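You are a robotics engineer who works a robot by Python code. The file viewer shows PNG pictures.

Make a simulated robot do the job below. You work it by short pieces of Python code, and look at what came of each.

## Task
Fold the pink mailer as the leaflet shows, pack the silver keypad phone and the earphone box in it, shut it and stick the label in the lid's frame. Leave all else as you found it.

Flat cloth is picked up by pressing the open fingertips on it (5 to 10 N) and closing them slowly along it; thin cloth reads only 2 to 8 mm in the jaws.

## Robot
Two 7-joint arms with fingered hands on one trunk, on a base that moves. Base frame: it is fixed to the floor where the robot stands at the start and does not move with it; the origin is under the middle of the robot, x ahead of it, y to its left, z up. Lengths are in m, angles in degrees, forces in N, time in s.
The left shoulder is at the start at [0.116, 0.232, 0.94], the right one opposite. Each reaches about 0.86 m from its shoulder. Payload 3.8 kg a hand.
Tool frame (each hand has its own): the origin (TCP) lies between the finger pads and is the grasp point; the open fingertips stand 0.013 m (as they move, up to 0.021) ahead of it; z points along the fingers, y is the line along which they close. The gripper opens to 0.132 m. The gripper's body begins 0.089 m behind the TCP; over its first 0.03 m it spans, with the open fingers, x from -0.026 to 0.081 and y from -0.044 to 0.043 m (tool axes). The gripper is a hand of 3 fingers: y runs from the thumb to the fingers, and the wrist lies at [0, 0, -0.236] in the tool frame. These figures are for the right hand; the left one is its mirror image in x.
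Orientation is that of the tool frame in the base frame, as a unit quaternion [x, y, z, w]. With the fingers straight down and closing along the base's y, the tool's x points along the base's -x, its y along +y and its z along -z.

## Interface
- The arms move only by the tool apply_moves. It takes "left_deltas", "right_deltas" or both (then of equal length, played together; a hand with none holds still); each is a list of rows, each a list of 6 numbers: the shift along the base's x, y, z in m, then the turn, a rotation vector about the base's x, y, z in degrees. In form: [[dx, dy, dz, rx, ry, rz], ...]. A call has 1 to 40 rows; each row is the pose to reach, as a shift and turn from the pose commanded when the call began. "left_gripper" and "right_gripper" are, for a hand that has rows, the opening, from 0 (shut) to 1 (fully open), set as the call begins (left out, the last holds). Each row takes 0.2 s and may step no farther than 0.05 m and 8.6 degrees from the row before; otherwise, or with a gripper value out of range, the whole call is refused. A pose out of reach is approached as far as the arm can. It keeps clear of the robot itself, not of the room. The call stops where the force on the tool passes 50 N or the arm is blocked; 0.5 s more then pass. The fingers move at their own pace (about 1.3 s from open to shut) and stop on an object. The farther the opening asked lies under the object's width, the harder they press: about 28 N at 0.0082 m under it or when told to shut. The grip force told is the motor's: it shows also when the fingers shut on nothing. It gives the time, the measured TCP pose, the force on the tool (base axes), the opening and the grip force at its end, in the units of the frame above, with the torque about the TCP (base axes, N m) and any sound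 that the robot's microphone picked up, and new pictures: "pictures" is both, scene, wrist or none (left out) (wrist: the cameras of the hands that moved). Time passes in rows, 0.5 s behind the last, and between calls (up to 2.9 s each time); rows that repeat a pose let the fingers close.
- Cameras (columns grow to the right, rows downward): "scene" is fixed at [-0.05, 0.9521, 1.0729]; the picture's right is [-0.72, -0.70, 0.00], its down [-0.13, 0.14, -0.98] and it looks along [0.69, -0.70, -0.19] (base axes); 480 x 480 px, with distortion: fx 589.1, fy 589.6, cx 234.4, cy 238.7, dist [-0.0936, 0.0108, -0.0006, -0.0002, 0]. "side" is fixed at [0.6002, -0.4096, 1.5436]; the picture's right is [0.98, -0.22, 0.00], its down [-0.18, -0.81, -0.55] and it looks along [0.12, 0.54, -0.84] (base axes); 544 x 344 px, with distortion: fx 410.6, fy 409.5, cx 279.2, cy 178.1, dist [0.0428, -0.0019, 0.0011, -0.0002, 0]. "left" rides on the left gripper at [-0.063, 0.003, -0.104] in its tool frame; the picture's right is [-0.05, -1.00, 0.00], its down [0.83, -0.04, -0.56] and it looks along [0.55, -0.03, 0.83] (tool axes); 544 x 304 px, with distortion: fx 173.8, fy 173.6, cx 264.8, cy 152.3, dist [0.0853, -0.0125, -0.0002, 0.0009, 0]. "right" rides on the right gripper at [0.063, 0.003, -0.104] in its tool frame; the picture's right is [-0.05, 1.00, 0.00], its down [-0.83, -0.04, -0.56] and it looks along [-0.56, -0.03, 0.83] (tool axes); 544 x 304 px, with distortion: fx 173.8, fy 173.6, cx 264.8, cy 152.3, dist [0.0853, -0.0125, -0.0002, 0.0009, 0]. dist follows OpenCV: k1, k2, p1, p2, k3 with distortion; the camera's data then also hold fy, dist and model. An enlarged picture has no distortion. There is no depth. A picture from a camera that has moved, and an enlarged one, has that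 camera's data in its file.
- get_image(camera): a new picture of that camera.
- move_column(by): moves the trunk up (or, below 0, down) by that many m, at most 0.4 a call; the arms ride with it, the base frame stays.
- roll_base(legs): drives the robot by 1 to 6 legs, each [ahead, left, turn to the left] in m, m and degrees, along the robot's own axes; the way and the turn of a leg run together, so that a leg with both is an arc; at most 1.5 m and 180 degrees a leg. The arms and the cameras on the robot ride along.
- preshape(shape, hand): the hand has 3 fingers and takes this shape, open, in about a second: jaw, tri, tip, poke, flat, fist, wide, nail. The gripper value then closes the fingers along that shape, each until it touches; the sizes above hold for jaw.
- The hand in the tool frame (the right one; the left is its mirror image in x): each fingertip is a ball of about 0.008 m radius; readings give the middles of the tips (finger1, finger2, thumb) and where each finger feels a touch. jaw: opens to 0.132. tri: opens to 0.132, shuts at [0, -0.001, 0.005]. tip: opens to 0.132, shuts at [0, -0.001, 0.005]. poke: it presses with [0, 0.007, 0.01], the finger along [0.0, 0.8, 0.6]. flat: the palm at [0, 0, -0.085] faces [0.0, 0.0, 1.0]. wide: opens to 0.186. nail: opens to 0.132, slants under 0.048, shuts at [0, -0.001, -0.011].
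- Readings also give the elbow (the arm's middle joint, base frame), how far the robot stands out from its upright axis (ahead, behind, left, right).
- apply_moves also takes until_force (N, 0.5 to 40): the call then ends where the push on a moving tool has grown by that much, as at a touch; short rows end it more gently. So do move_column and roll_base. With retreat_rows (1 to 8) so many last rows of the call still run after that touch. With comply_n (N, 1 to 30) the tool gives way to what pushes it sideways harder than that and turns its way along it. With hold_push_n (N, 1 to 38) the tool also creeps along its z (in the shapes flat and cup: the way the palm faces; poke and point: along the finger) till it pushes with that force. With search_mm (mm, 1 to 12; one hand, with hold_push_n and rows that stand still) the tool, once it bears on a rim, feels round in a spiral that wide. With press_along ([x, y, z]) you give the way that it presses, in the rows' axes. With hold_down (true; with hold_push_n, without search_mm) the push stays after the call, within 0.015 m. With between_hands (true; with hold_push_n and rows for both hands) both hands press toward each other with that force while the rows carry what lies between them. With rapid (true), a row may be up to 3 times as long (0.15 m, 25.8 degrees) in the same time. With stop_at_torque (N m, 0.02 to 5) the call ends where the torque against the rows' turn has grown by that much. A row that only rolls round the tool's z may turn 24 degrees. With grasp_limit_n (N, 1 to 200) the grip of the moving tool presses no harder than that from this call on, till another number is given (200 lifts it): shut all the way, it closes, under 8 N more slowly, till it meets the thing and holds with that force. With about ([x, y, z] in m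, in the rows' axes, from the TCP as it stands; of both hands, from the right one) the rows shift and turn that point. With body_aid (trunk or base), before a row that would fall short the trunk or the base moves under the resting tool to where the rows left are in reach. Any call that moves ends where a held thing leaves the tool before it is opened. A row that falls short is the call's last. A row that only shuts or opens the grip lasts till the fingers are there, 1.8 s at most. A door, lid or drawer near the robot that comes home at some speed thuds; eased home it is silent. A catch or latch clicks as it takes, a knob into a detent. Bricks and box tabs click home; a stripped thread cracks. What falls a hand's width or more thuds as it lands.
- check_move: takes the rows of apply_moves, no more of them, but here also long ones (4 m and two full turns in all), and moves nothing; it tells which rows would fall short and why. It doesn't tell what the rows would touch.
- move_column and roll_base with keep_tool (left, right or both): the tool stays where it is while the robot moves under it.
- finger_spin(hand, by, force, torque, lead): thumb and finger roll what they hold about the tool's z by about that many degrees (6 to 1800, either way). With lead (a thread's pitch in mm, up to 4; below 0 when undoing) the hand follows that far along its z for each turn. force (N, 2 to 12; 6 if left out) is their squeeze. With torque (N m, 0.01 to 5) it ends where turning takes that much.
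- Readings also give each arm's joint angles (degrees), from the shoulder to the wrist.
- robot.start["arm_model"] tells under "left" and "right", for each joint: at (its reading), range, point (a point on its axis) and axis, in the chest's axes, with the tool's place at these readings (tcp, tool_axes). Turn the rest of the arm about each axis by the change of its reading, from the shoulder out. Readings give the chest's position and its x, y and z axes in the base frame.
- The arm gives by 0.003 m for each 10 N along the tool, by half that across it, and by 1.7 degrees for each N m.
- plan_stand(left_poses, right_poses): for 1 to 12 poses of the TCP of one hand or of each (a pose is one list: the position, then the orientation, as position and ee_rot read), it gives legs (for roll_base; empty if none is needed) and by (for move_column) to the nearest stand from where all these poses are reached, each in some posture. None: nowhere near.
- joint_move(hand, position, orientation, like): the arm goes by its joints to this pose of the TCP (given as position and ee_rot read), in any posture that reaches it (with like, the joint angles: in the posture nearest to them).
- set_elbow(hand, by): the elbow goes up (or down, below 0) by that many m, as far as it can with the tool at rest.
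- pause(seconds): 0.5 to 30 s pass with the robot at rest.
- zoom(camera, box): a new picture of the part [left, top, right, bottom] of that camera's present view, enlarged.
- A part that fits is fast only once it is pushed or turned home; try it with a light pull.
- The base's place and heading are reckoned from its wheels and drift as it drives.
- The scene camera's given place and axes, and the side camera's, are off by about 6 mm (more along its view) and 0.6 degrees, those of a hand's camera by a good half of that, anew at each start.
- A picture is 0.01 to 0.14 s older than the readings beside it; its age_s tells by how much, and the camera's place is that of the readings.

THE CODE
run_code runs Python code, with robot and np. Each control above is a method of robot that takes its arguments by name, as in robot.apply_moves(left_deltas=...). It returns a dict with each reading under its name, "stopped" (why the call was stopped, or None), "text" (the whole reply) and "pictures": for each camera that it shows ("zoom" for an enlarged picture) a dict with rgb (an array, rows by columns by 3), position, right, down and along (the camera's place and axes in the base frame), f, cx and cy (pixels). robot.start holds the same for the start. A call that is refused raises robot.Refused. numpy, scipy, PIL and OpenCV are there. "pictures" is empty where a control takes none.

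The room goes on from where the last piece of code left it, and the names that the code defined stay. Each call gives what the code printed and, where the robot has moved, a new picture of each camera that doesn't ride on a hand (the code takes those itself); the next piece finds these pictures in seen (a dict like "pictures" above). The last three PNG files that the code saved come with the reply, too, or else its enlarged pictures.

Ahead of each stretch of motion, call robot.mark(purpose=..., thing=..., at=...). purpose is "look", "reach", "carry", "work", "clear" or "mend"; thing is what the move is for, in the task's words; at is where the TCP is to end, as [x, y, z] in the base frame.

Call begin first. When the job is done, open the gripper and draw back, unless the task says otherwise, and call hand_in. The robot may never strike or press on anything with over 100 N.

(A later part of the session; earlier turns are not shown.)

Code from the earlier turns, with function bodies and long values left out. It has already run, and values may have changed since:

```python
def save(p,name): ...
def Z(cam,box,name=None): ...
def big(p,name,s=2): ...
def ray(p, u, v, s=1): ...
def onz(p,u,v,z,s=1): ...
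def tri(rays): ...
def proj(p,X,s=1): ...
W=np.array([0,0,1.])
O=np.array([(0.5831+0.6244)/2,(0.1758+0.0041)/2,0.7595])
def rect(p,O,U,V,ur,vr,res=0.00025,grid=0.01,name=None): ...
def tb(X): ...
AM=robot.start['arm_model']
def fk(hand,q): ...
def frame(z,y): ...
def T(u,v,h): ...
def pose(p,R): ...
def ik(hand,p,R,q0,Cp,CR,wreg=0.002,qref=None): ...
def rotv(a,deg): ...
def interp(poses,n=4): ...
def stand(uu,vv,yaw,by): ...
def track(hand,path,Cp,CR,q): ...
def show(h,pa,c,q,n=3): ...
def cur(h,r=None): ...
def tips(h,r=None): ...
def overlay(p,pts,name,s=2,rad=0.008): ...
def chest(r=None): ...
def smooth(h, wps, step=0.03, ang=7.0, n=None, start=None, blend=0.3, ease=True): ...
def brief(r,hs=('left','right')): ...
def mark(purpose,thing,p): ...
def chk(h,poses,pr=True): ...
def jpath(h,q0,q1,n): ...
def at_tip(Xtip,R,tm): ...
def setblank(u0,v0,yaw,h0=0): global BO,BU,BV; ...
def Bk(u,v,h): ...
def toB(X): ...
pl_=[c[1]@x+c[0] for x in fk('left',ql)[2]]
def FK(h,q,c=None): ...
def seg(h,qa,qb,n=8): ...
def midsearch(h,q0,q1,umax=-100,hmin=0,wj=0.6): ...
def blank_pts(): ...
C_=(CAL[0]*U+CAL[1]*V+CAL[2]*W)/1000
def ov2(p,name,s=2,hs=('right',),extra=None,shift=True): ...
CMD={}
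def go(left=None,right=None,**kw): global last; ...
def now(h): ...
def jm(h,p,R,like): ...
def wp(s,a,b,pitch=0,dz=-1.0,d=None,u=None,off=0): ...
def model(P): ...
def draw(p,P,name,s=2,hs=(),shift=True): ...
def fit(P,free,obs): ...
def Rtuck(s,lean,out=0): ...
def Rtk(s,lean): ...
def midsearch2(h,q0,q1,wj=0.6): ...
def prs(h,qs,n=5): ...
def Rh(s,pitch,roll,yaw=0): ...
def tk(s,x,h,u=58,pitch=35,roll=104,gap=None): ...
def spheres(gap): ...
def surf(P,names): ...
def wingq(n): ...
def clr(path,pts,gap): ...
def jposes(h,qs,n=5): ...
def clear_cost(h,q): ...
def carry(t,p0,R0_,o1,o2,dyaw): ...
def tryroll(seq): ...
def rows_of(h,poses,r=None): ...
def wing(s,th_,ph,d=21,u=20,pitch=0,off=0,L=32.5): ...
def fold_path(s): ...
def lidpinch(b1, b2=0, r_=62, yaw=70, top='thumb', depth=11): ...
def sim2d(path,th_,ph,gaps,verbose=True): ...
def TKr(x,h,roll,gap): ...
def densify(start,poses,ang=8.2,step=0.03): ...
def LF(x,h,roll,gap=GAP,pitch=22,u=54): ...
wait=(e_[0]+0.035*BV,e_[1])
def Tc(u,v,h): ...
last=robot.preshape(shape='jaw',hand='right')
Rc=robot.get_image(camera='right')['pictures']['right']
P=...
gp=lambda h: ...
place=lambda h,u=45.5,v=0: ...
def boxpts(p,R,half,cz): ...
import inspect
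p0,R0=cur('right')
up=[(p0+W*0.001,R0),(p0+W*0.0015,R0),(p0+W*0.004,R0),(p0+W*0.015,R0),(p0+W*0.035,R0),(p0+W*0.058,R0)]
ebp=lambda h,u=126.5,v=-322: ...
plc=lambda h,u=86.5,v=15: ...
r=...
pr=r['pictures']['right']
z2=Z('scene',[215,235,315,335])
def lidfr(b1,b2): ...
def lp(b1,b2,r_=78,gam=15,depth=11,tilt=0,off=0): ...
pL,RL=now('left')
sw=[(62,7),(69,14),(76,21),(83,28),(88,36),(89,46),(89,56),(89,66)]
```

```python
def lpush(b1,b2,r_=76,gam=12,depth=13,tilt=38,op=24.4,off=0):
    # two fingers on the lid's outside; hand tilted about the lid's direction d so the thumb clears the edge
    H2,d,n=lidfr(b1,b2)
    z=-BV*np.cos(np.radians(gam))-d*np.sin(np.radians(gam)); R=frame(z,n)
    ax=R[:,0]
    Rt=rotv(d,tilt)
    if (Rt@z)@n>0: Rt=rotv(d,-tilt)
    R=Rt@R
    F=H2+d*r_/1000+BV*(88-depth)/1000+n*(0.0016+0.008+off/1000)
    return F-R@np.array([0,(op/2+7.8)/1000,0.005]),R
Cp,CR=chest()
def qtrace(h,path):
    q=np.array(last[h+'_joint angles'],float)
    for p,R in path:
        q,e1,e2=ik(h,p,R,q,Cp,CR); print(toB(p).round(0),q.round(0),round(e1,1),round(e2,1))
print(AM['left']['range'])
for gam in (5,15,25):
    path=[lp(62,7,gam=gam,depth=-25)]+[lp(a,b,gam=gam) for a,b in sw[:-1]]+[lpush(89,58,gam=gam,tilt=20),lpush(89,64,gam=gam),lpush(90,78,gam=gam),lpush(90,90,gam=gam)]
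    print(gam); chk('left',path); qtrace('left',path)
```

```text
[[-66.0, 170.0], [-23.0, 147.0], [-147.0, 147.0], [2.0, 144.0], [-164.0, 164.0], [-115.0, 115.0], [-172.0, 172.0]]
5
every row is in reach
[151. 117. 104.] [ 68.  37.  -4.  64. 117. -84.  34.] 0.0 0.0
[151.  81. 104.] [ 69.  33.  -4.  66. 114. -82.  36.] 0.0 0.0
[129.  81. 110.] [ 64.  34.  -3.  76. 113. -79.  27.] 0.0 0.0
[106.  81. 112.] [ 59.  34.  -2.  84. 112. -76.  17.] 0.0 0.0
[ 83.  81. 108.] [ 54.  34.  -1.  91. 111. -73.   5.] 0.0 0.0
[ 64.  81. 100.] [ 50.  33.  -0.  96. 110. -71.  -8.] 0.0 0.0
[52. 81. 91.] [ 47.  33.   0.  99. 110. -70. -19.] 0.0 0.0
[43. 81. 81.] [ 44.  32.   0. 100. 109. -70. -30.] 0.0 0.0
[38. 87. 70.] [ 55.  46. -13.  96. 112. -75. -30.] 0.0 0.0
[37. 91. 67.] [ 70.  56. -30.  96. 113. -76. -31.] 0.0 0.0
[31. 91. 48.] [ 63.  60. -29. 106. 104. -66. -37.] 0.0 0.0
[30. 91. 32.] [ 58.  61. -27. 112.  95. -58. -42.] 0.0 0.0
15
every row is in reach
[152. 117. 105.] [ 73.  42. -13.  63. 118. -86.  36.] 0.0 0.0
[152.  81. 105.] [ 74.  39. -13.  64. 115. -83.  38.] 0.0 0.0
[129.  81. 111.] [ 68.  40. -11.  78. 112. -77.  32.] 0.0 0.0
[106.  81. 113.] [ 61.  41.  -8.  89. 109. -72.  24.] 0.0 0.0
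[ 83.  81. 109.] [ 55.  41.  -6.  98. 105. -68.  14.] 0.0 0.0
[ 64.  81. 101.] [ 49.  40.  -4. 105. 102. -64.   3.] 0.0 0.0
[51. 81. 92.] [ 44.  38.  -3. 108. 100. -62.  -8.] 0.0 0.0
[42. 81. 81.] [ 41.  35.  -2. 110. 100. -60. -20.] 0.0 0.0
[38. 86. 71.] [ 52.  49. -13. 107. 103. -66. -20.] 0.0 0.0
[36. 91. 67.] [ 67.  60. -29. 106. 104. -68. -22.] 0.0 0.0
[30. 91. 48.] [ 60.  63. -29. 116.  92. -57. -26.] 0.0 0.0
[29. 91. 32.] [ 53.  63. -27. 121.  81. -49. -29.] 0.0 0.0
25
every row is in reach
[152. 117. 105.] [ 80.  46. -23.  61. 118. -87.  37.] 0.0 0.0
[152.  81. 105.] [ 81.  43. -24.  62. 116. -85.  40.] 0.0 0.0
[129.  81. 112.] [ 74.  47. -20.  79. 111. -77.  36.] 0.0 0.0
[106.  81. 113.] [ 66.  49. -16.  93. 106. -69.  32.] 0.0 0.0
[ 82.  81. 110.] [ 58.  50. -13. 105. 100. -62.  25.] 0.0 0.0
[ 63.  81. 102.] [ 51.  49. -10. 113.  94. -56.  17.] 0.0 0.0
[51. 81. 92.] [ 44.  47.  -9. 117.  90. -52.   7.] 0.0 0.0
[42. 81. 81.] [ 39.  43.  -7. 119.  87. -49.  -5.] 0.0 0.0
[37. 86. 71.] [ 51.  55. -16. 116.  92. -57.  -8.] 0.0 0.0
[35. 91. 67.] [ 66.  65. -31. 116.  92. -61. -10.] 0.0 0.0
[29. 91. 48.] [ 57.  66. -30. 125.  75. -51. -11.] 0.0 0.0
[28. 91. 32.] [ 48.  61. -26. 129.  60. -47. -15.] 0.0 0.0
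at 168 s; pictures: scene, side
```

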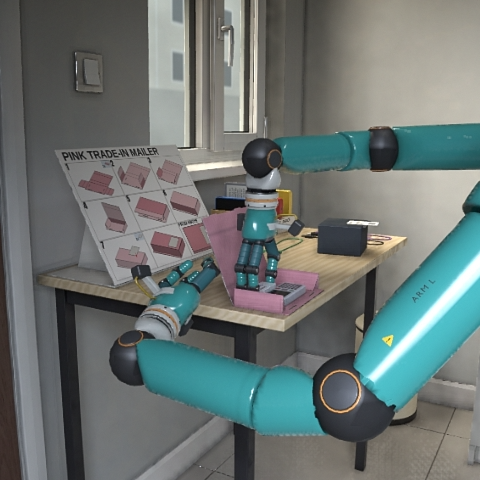

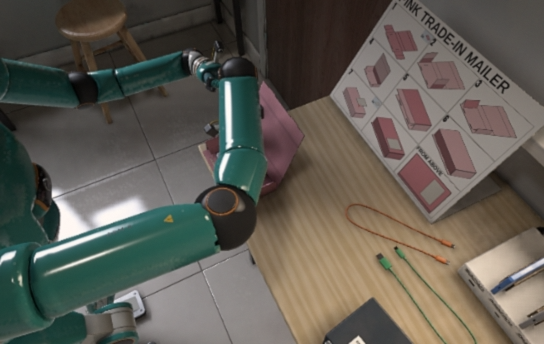

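```python
sc=seen['scene']; sd=seen['side']
print('leaflet corner',toB(onz(sc,(114,286),O[2])) if True else '')
p0,R0=cur('right'); CMD['right']=(p0,R0)
up=[(p0-BV*0.001,R0),(p0-BV*0.0025+W*0.001,R0),(p0-BV*0.003+W*0.005,R0),(p0-BV*0.003+W*0.016,R0),(p0-BV*0.003+W*0.034,R0)]
Rc=frame(-W,-BU)
wait=(Bk(55,-138,100),Rc)
pr_=smooth('right',[(Bk(72,0,88),rotv(W,12)@R0),(Bk(50,-70,100),rotv(W,55)@R0),wait],start=up[-1],step=0.03,ang=7.5)
b10,b20=P['b1'],P['b2']
pl_=smooth('left',[lp(b10,b20,gam=10,depth=-35),lp(b10,b20,gam=10,depth=-8)],start=now('left'),n=len(pr_))
print(len(pr_)); t1=chk('right',up+pr_); t2=chk('left',pl_)
if 'every' in t1 and 'every' in t2:
    mark('clear','earphone box',up[-1][0])
    r=go(right=up,right_gripper=0.575,pictures='wrist'); big(r['pictures']['right'],'r.png')
```

```text
Traceback (most recent call last):
  File "code97", line 2, in <module>
    print('leaflet corner',toB(onz(sc,(114,286),O[2])) if True else '')
                               ~~~^^^^^^^^^^^^^^^^^^^
TypeError: onz() missing 1 required positional argument: 'z'
at 168 s; pictures: none, as the robot has not moved
```

```python
sc=seen['scene']
print('leaflet corner',toB(onz(sc,114,286,O[2])))
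p0,R0=cur('right'); CMD['right']=(p0,R0)
up=[(p0-BV*0.001,R0),(p0-BV*0.0025+W*0.001,R0),(p0-BV*0.003+W*0.005,R0),(p0-BV*0.003+W*0.016,R0),(p0-BV*0.003+W*0.034,R0)]
Rc=frame(-W,-BU)
wait=(Bk(55,-138,100),Rc)
pr_=smooth('right',[(Bk(72,0,88),rotv(W,12)@R0),(Bk(50,-70,100),rotv(W,55)@R0),wait],start=up[-1],step=0.03,ang=7.5)
b10,b20=P['b1'],P['b2']
pl_=smooth('left',[lp(b10,b20,gam=10,depth=-35),lp(b10,b20,gam=10,depth=-8)],start=now('left'),n=len(pr_))
print(len(pr_)); t1=chk('right',up+pr_); t2=chk('left',pl_)
if 'every' in t1 and 'every' in t2:
    mark('clear','earphone box',up[-1][0])
    r=go(right=up,right_gripper=0.575,pictures='wrist'); big(r['pictures']['right'],'r.png')
```

```text
leaflet corner [377.9848  90.0574  -2.    ]
14
every row is in reach
every row is in reach
t 169.8 stopped: None
left uvh [102.7 203.4  83.7] F(uvw) [0.8 0.3 0.1] tq [-0.02, 0.01, -0.03] w 0.0184 g 0.1 q [52.2, 33.6, -0.6, 67.4, 138.4, -75.3, 26.9]
right uvh [59.7 58.5 56.5] F(uvw) [0.  0.  0.6] tq [0.0, -0.03, 0.02] w 0.0754 g 0.0 q [115.1, 34.8, -72.9, 79.2, 89.4, -90.8, -22.7]
  > right joints allow a turn about the tool's z of: [190.0, -150.0]
at 170 s; pictures: scene, side, r.png
```

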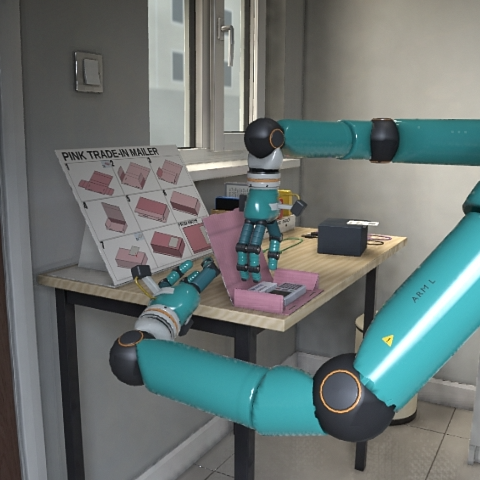

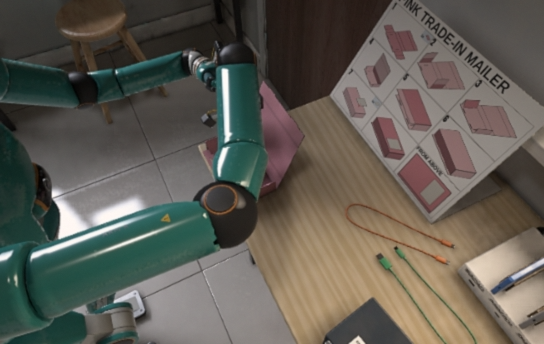

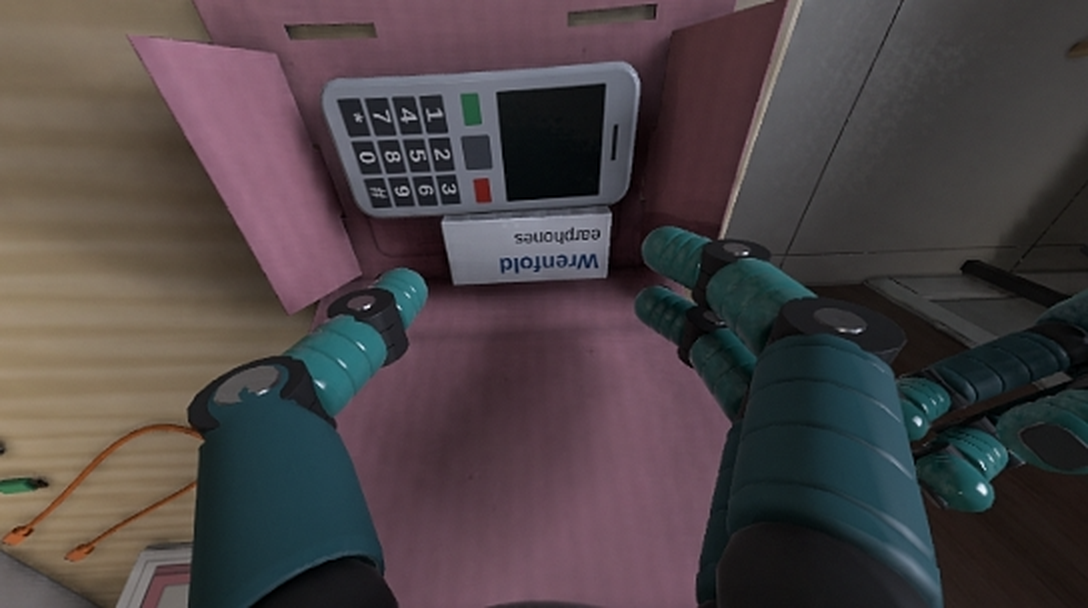

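```python
pl_=smooth('left',[lp(b10,b20,gam=10,depth=-30),lp(b10,b20,gam=10,depth=12)],start=now('left'),n=len(pr_))
t2=chk('left',pl_)
mark('reach','lid of the pink mailer',pl_[-1][0])
r=go(left=pl_,right=pr_,left_gripper=0.19,right_gripper=0.9,pictures='wrist')
draw(r['pictures']['right'],P,'r.png',shift=False); draw(r['pictures']['left'],P,'l.png',shift=False)
H2,d,n=lidfr(b10,b20)
print([( round((x-H2)@d*1000,1), round((x-H2)@BV*1000,1), round((x-H2)@n*1000,1)) for x in tips('left')])
z=Z('side',[185,60,325,205]); draw(z,P,'a.png',s=2,hs=['left'])
```

```text
every row is in reach
t 173.7 stopped: None
left uvh [125.3 121.8 104.9] F(uvw) [-0.4  0.2  0.2] tq [0.03, 0.0, 0.03] w 0.0244 g 0.1 q [72.7, 38.9, -15.8, 63.2, 121.1, -79.8, 34.2]
right uvh [ 37.  -97.7 103.3] F(uvw) [0.2 0.1 0.3] tq [0.0, 0.03, -0.02] w 0.1184 g 0.0 q [109.7, 61.2, -65.8, 101.1, 93.6, -95.3, -116.9]
  > left joints allow a turn about the tool's z of: [210.0, -150.0]
  > right joints allow a turn about the tool's z of: [290.0, -50.0]
[(np.float64(88.3), np.float64(70.0), np.float64(21.0)), (np.float64(65.2), np.float64(74.0), np.float64(22.7)), (np.float64(76.7), np.float64(74.4), np.float64(-20.0))]
at 174 s; pictures: scene, side, r.png, l.png, a.png
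```

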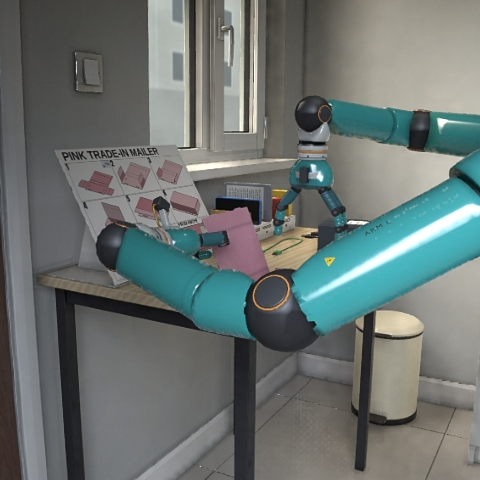

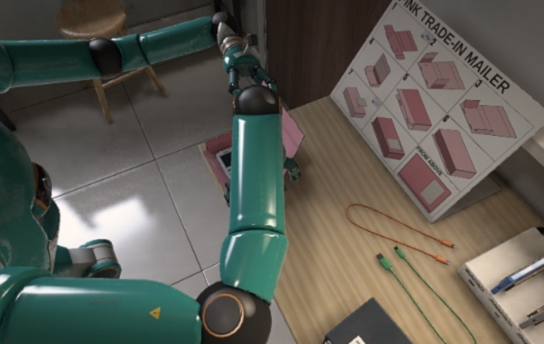

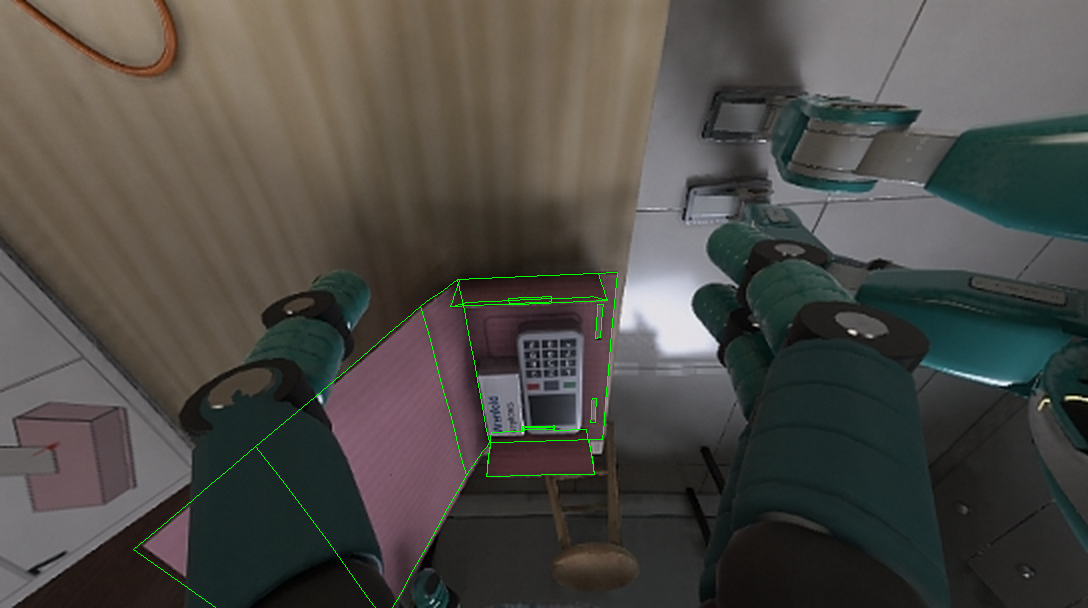

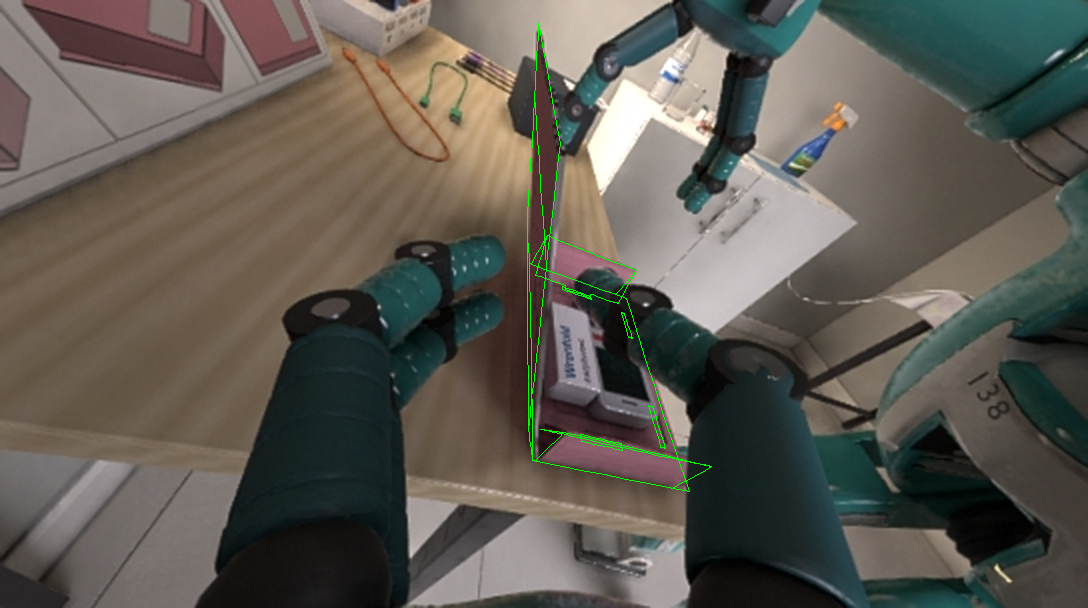

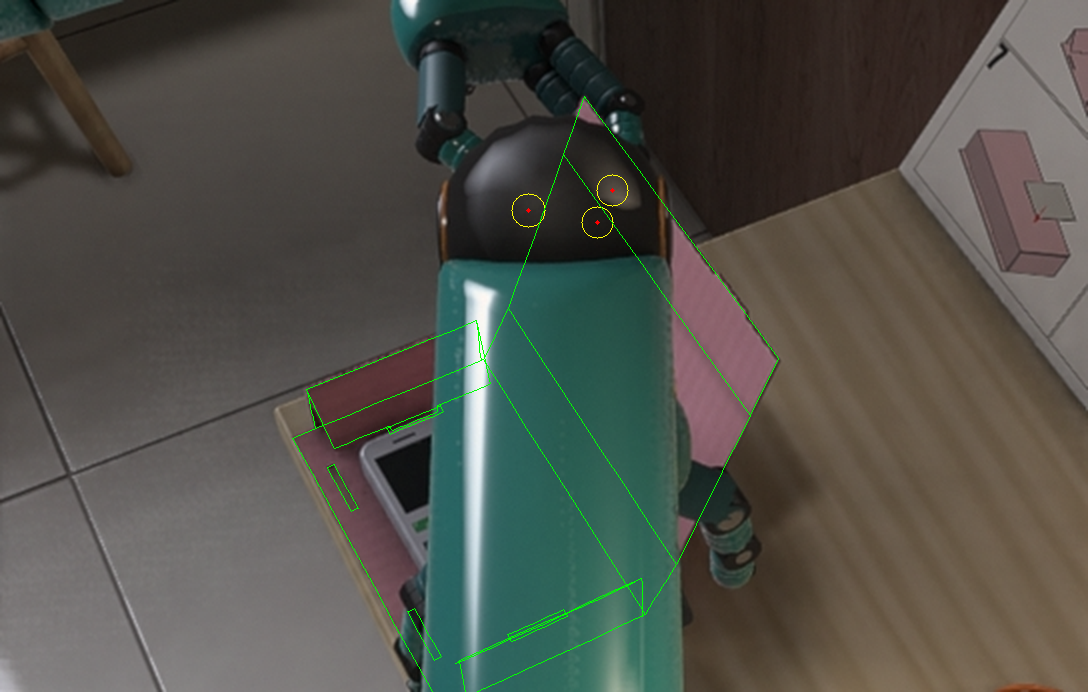

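```python
a=now('left')
mark('work','lid of the pink mailer',lp(89,56,gam=10,depth=12)[0])
r=go(left=[a]*2,left_gripper=0.0,grasp_limit_n=16)
print([( round((x-H2)@d*1000,1), round((x-H2)@BV*1000,1), round((x-H2)@n*1000,1)) for x in tips('left')])
kn=np.array([(b10,b20),(69,14),(76,21),(83,28),(88,36),(89,46),(89,56)]); tot=kn.sum(1)
w=np.ones(14); w[0]=0.5; w[-1]=0.4; w[-2]=0.8
ts=tot[0]+np.cumsum(w)/w.sum()*(tot[-1]-tot[0])
sweep=[lp(np.interp(t,tot,kn[:,0]),np.interp(t,tot,kn[:,1]),gam=10,depth=12) for t in ts]
if r['left_grip_width']<0.006:
    r=go(left=sweep,pictures='wrist')
    P2=dict(P,b1=89,b2=56)
    draw(r['pictures']['left'],P2,'l.png',shift=False)
    pr=robot.get_image(camera='right')['pictures']['right']; draw(pr,P2,'r.png',shift=False)
    z=Z('side',[185,60,325,205]); draw(z,P2,'a.png',s=2,hs=['left'])
```

```text
t 175.4 stopped: None
left uvh [125.3 121.7 105. ] F(uvw) [-0.6  0.5 -0.2] tq [-0.02, 0.05, 0.02] w 0.0001 g 16.3 q [72.7, 38.9, -15.8, 63.3, 121.1, -79.8, 34.3]
right uvh [ 37.  -97.7 103.3] F(uvw) [0.  0.  0.5] tq [0.01, -0.02, -0.01] w 0.1184 g 0.1 q [109.7, 61.2, -65.8, 101.1, 93.6, -95.3, -116.9]
  > left_mean force: [0.04, -0.19, -0.09]
  > left_touch: [[-0.0114, 0.0003, 0.0067], [0.0109, 0.0, 0.0046], [0.0003, -0.002, 0.0026]]
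  > right_mean force: [0.1, -0.02, -0.01]
  > left joints allow a turn about the tool's z of: [210.0, -150.0]
[(np.float64(89.2), np.float64(71.1), np.float64(6.6)), (np.float64(65.0), np.float64(75.8), np.float64(7.4)), (np.float64(77.0), np.float64(74.2), np.float64(-6.9))]
t 178.5 stopped: None
left uvh [ 13.8 117.7  82.3] F(uvw) [-1.5  0.5  0.1] tq [-0.14, 0.04, -0.07] w 0.0001 g 15.7 q [42.6, 35.8, -2.9, 105.4, 106.4, -62.7, -25.5]
right uvh [ 36.9 -97.6 103.4] F(uvw) [ 0.   0.6 -0.2] tq [0.0, 0.0, 0.01] w 0.1184 g 0.0 q [109.8, 61.2, -65.7, 101.1, 93.7, -95.3, -116.9]
  > left_touch: [[-0.0119, 0.0006, 0.0048], [0.0109, -0.0004, 0.0028], [-0.0001, -0.0015, 0.004]]
  > left joints allow a turn about the tool's z of: [150.0, -230.0]
at 179 s; pictures: scene, side, l.png, r.png, a.png
```

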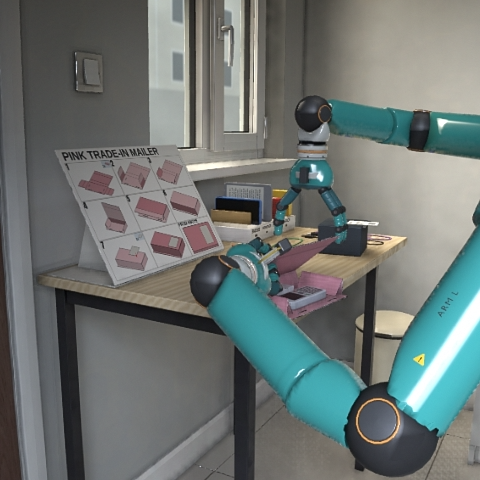

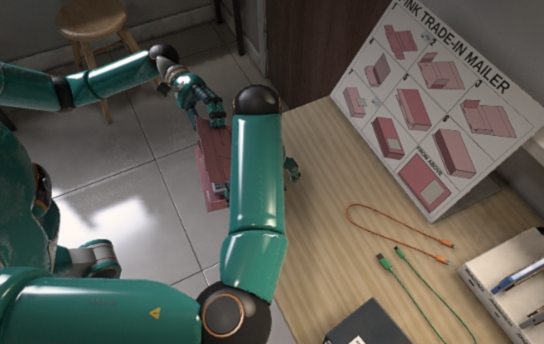

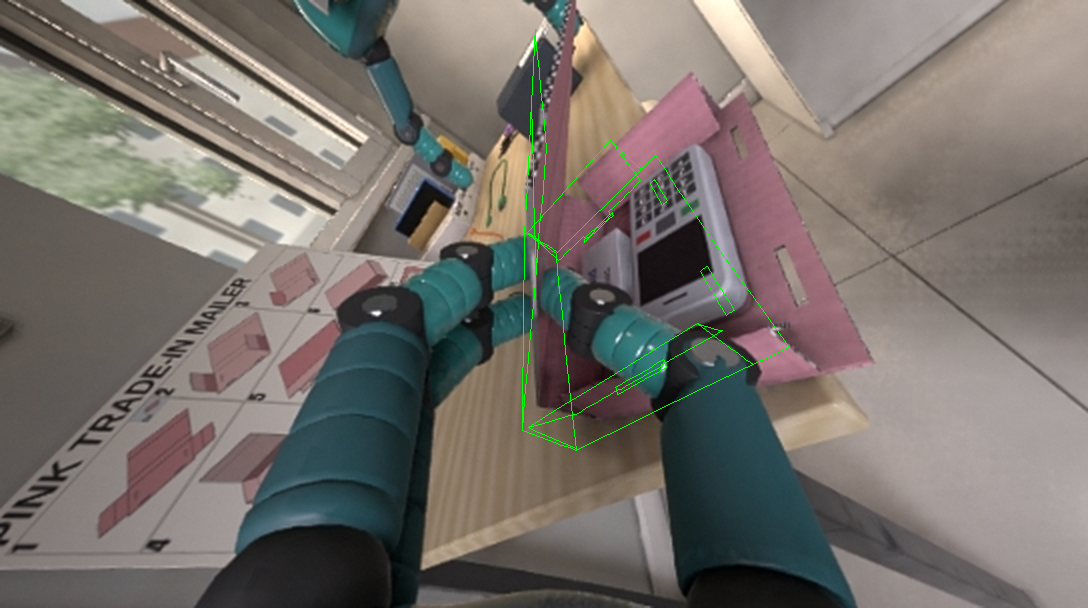

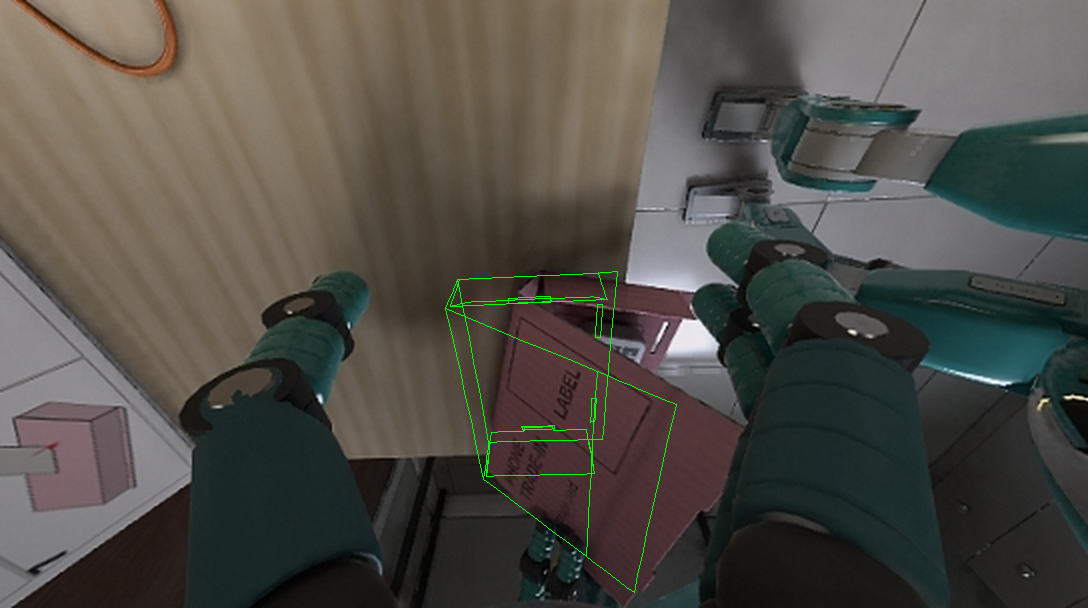

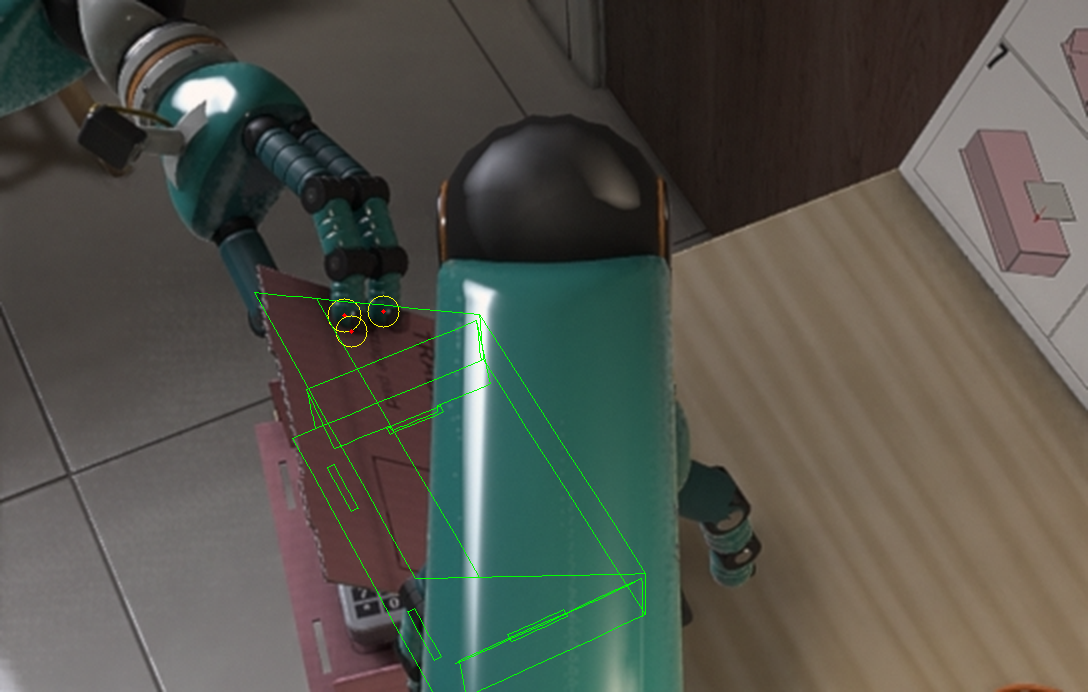

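```python
zs=Z('scene',[245,225,365,345]); big(zs,'c.png',2)
zd=Z('side',[170,95,290,230]); big(zd,'a.png',2)
zr=Z('right',[220,120,400,304]); big(zr,'r.png',2)
print(zs['rgb'].shape,zd['rgb'].shape,zr['rgb'].shape)
```

```text
(480, 480, 3) (346, 544, 3) (307, 544, 3)
at 179 s; pictures: c.png, a.png, r.png
```

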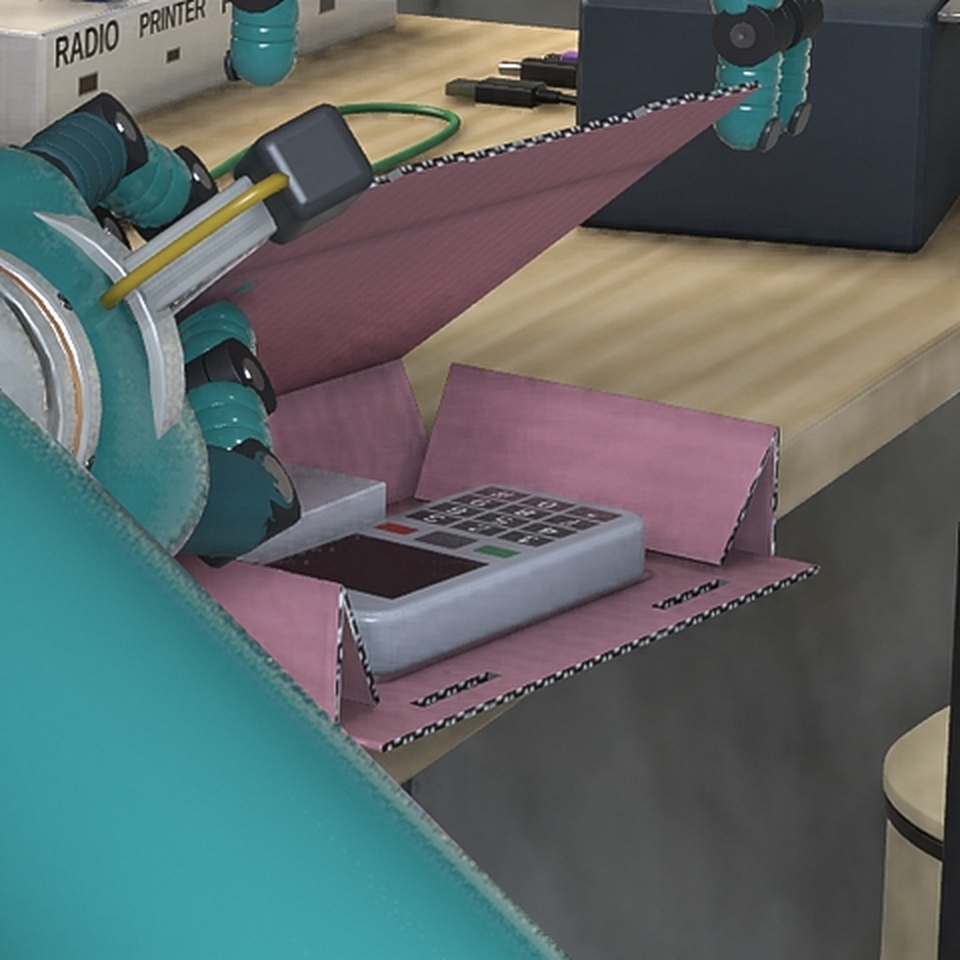

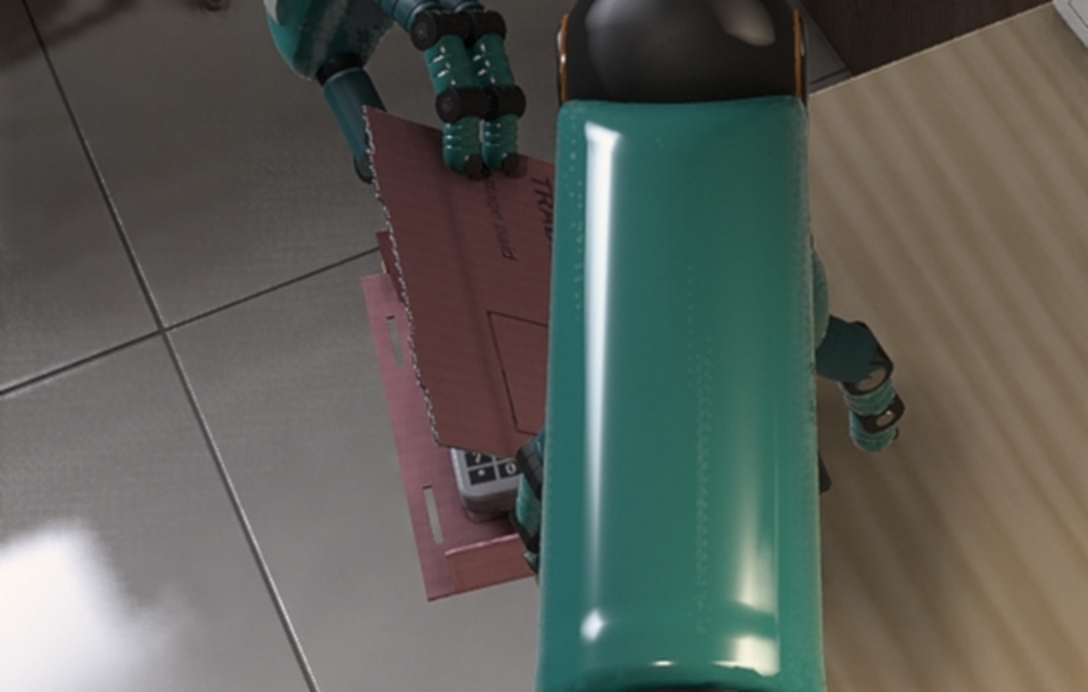

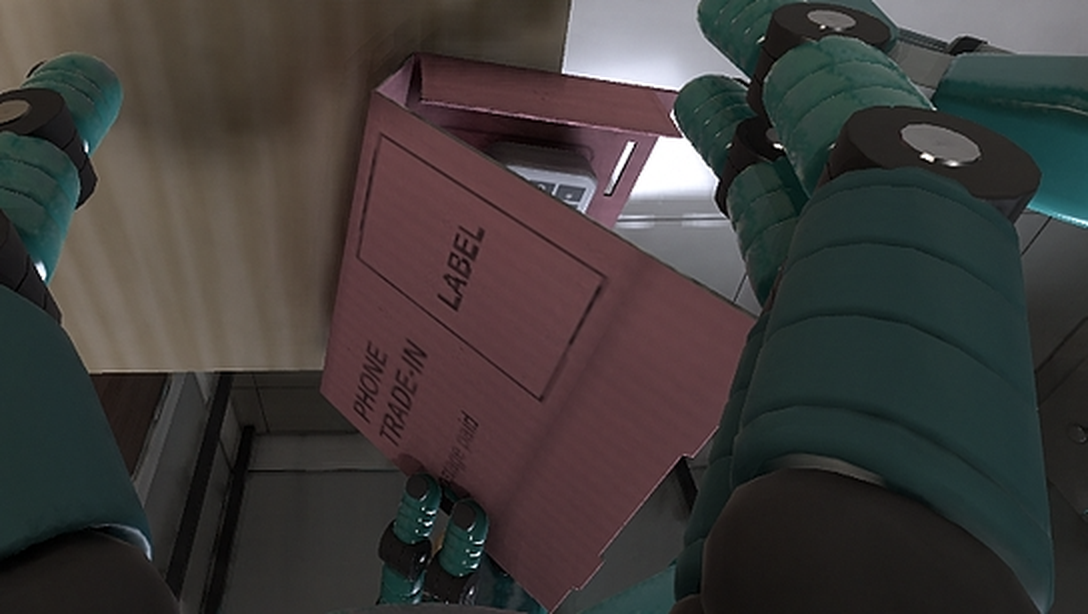

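```python
def shf(p):  # hand-camera picture moved into the fixed-camera frame
    q=dict(p); q['position']=np.array(p['position'])-C_; return q
zrs=shf(zr)
obs=[(zs,2,'FR',(820,566)),(zs,2,'FL',(383,745)),(zs,2,'1R',(403,358)),(zs,2,'3R',(758,86)),(zs,2,'Rr0',(779,428)),(zs,2,'Rr1',(454,363)),
     (zd,2,'FL',(362,278)),(zd,2,'FR',(429,599)),(zd,2,'3L',(365,106)),(zd,2,'3R',(440,444)),
     (zrs,2,'BR',(415,55)),(zrs,2,'1R',(374,92)),(zrs,2,'1L',(322,390))]
P2=fit(dict(P,b1=75,b2=70,u0=-50,yaw=-10,h0=0,b3=0),['u0','v0','yaw','b1','b2','b3','h0'],obs)
draw(zs,P2,'c.png',hs=['left']); draw(zd,P2,'a.png',hs=['left']); draw(zr,P2,'r.png',shift=False,hs=['left'])
M,_=model(P2); print({k:tb(M[k]).round(1) for k in ('FL','FR','BL','BR','1L','1R','2L','2R')})
```

```text
{'u0': -56.1, 'v0': 55.2, 'yaw': -10.5, 'thR': 90, 'phR': 151, 'thL': 92, 'phL': 150, 'b1': 65.4, 'b2': 81.7, 'h0': -1.0, 'b3': -25.9} res mm [-1.3  0.2 -1.6  0.4 -0.8 -0.8 -1.7 -0.3 -1.4 -1.3 -0.3 -0.7 -1.4  1.3
 -1.8  0.1 -0.5  1.  -0.9 -0.4  0.9 -1.6  0.8 -1.1  0.2 -0.3]
{'FL': array([-40. , 141.7,  -1. ]), 'FR': array([-72.1, -31.4,  -1. ]), 'BL': array([ 64.2, 122.3,  -1. ]), 'BR': array([ 32.1, -50.7,  -1. ]), '1L': array([ 78.5, 119.7,  30.8]), '1R': array([ 46.4, -53.4,  30.8]), '2L': array([ -1.5, 134.5,  83.5]), '2R': array([-33.6, -38.5,  83.5])}
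at 179 s; pictures: c.png, a.png, r.png
```

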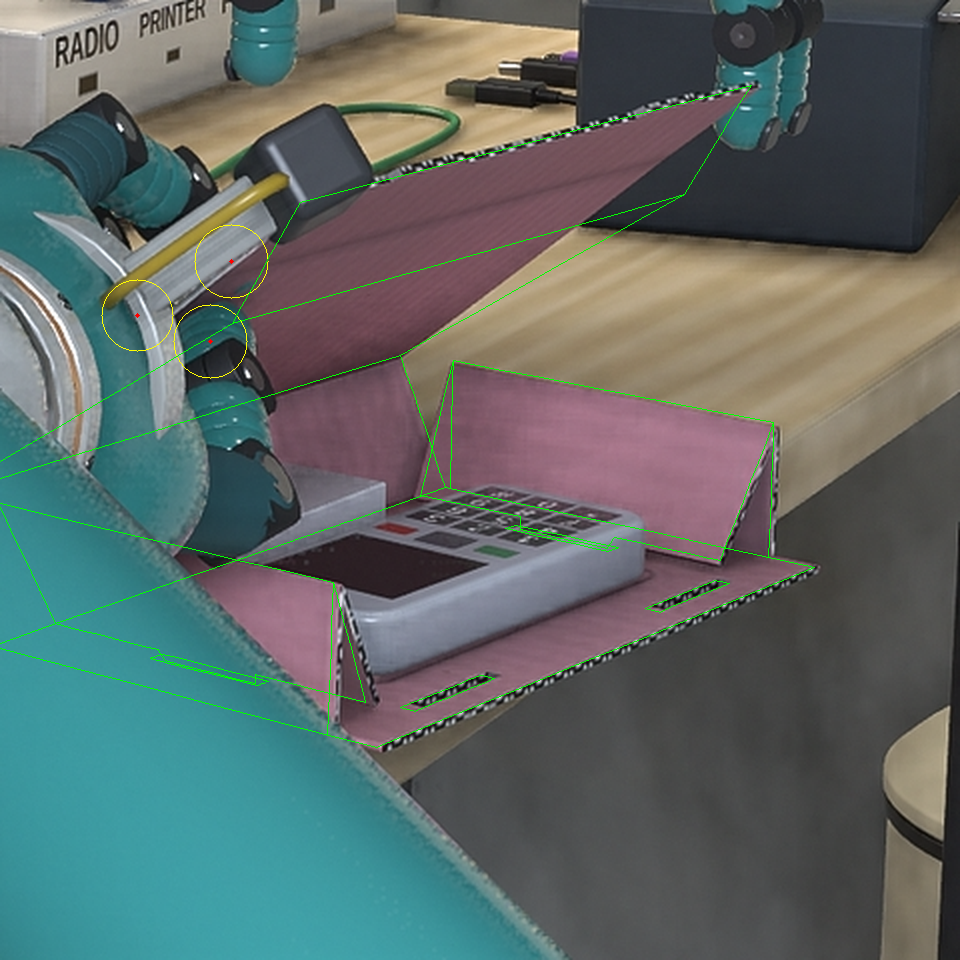

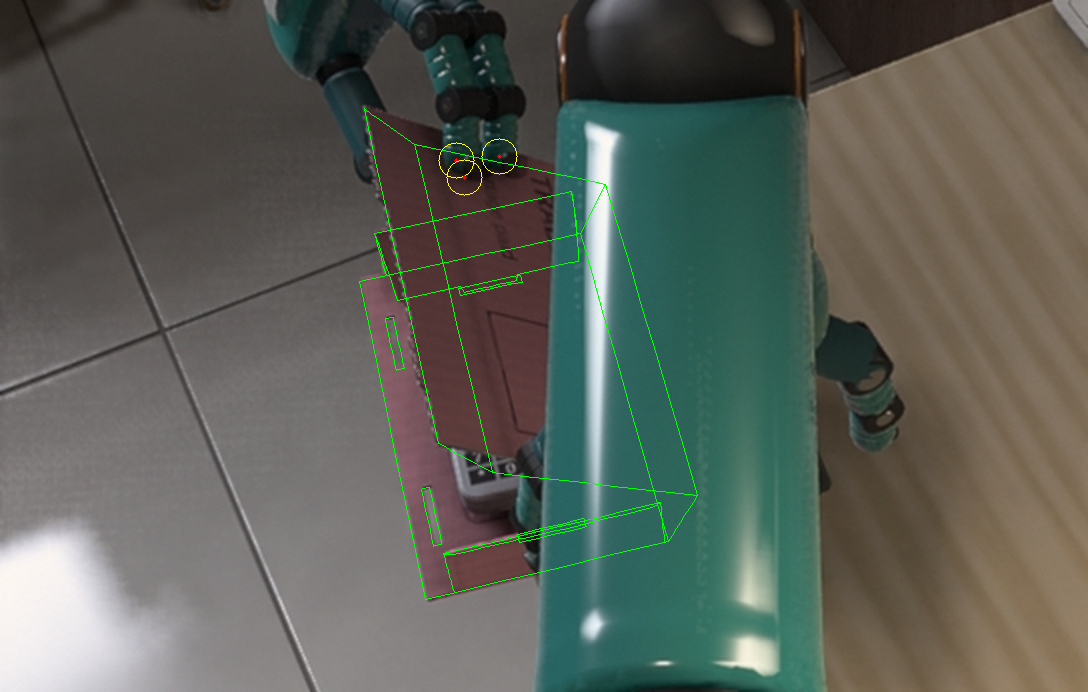

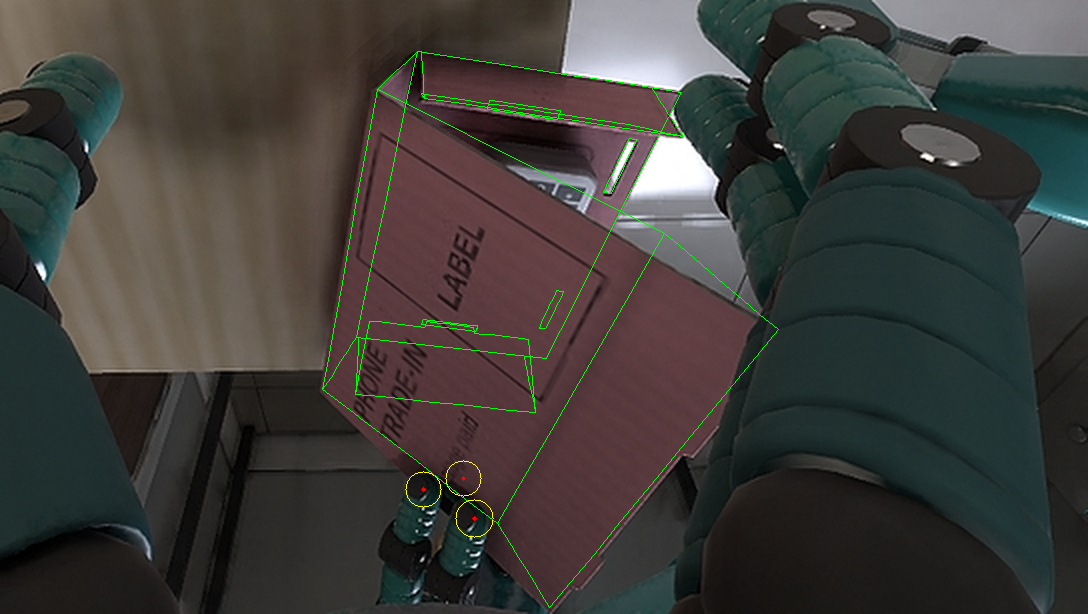

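```python
r=robot.pause(seconds=1.0); last=r; brief(r)
print(r['left_torque'], r['left_wrist_force'])
LL=[35,97,33.5]
src=inspect.getsource(model).replace("(('1',35),('2',97),('3',33.5))","(('1',P.get('L1',35)),('2',P.get('L2',97)),('3',P.get('L3',33.5)))")
exec(src)
obs2=obs+[(zs,2,'2R',(663,160)),(zrs,2,'2R',(640,262))]
P3=fit(dict(P2,b3=0,L2=95,L1=35,L3=33.5),['u0','v0','yaw','b1','b2','L1','L2','L3','h0'],obs2)
draw(zs,P3,'c.png',hs=['left']); draw(zr,P3,'r.png',shift=False,hs=['left'])
M,_=model(P3); dd=(M['2L']-M['1L']); dd/=np.linalg.norm(dd); vv=(M['1L']-M['1R']); vv/=np.linalg.norm(vv); nn=np.cross(vv,dd)
print([np.round([(x-C_-M['1L'])@dd*1000,(x-C_-M['1L'])@vv*1000,(x-C_-M['1L'])@nn*1000],1) for x in tips('left')])
zl=Z('left',[200,60,440,230]); draw(zl,P3,'l.png',shift=False)
```

```text
t 179.5 stopped: None
left uvh [ 14.1 117.5  82.6] F(uvw) [-0.8  0.5  1.4] tq [-0.11, 0.06, -0.05] w 0.0001 g 15.9 q [42.7, 35.9, -2.9, 105.3, 106.4, -62.7, -25.4]
right uvh [ 37.  -97.6 103.3] F(uvw) [0.5 0.1 0.6] tq [0.0, 0.03, 0.03] w 0.1184 g 0.0 q [109.8, 61.2, -65.8, 101.1, 93.7, -95.3, -116.9]
  > left_mean force: [-0.71, 0.6, 0.92]
  > left_touch: [[-0.012, 0.0011, 0.0053], [0.0106, 0.0001, 0.0027], [0.0001, -0.0012, 0.0039]]
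  > right_mean force: [-0.07, 0.1, -0.09]
[-0.11, 0.06, -0.05] [-0.9, 0.3, 1.4]
{'u0': -56.1, 'v0': 55.5, 'yaw': -10.5, 'thR': 90, 'phR': 151, 'thL': 92, 'phL': 150, 'b1': 65.2, 'b2': 75.3, 'h0': -1.0, 'b3': 0, 'L2': 95.7, 'L1': 35.1, 'L3': 32.3} res mm [-1.4  0.3 -1.7  0.6 -1.  -0.8 -2.  -0.4 -1.5 -1.2 -0.4 -0.5 -1.5  1.1
 -2.  -0.2 -0.5  0.7 -0.9 -0.8  0.9 -1.3  0.8 -0.8  0.2 -0.1 -1.6 -0.9
  2.2 -2.7]
[array([ 88.9, -20.8,   5.3]), array([ 66. , -11.8,   7. ]), array([ 76.5, -16.2,  -6.8])]
at 180 s; pictures: scene, side, c.png, r.png, l.png
```

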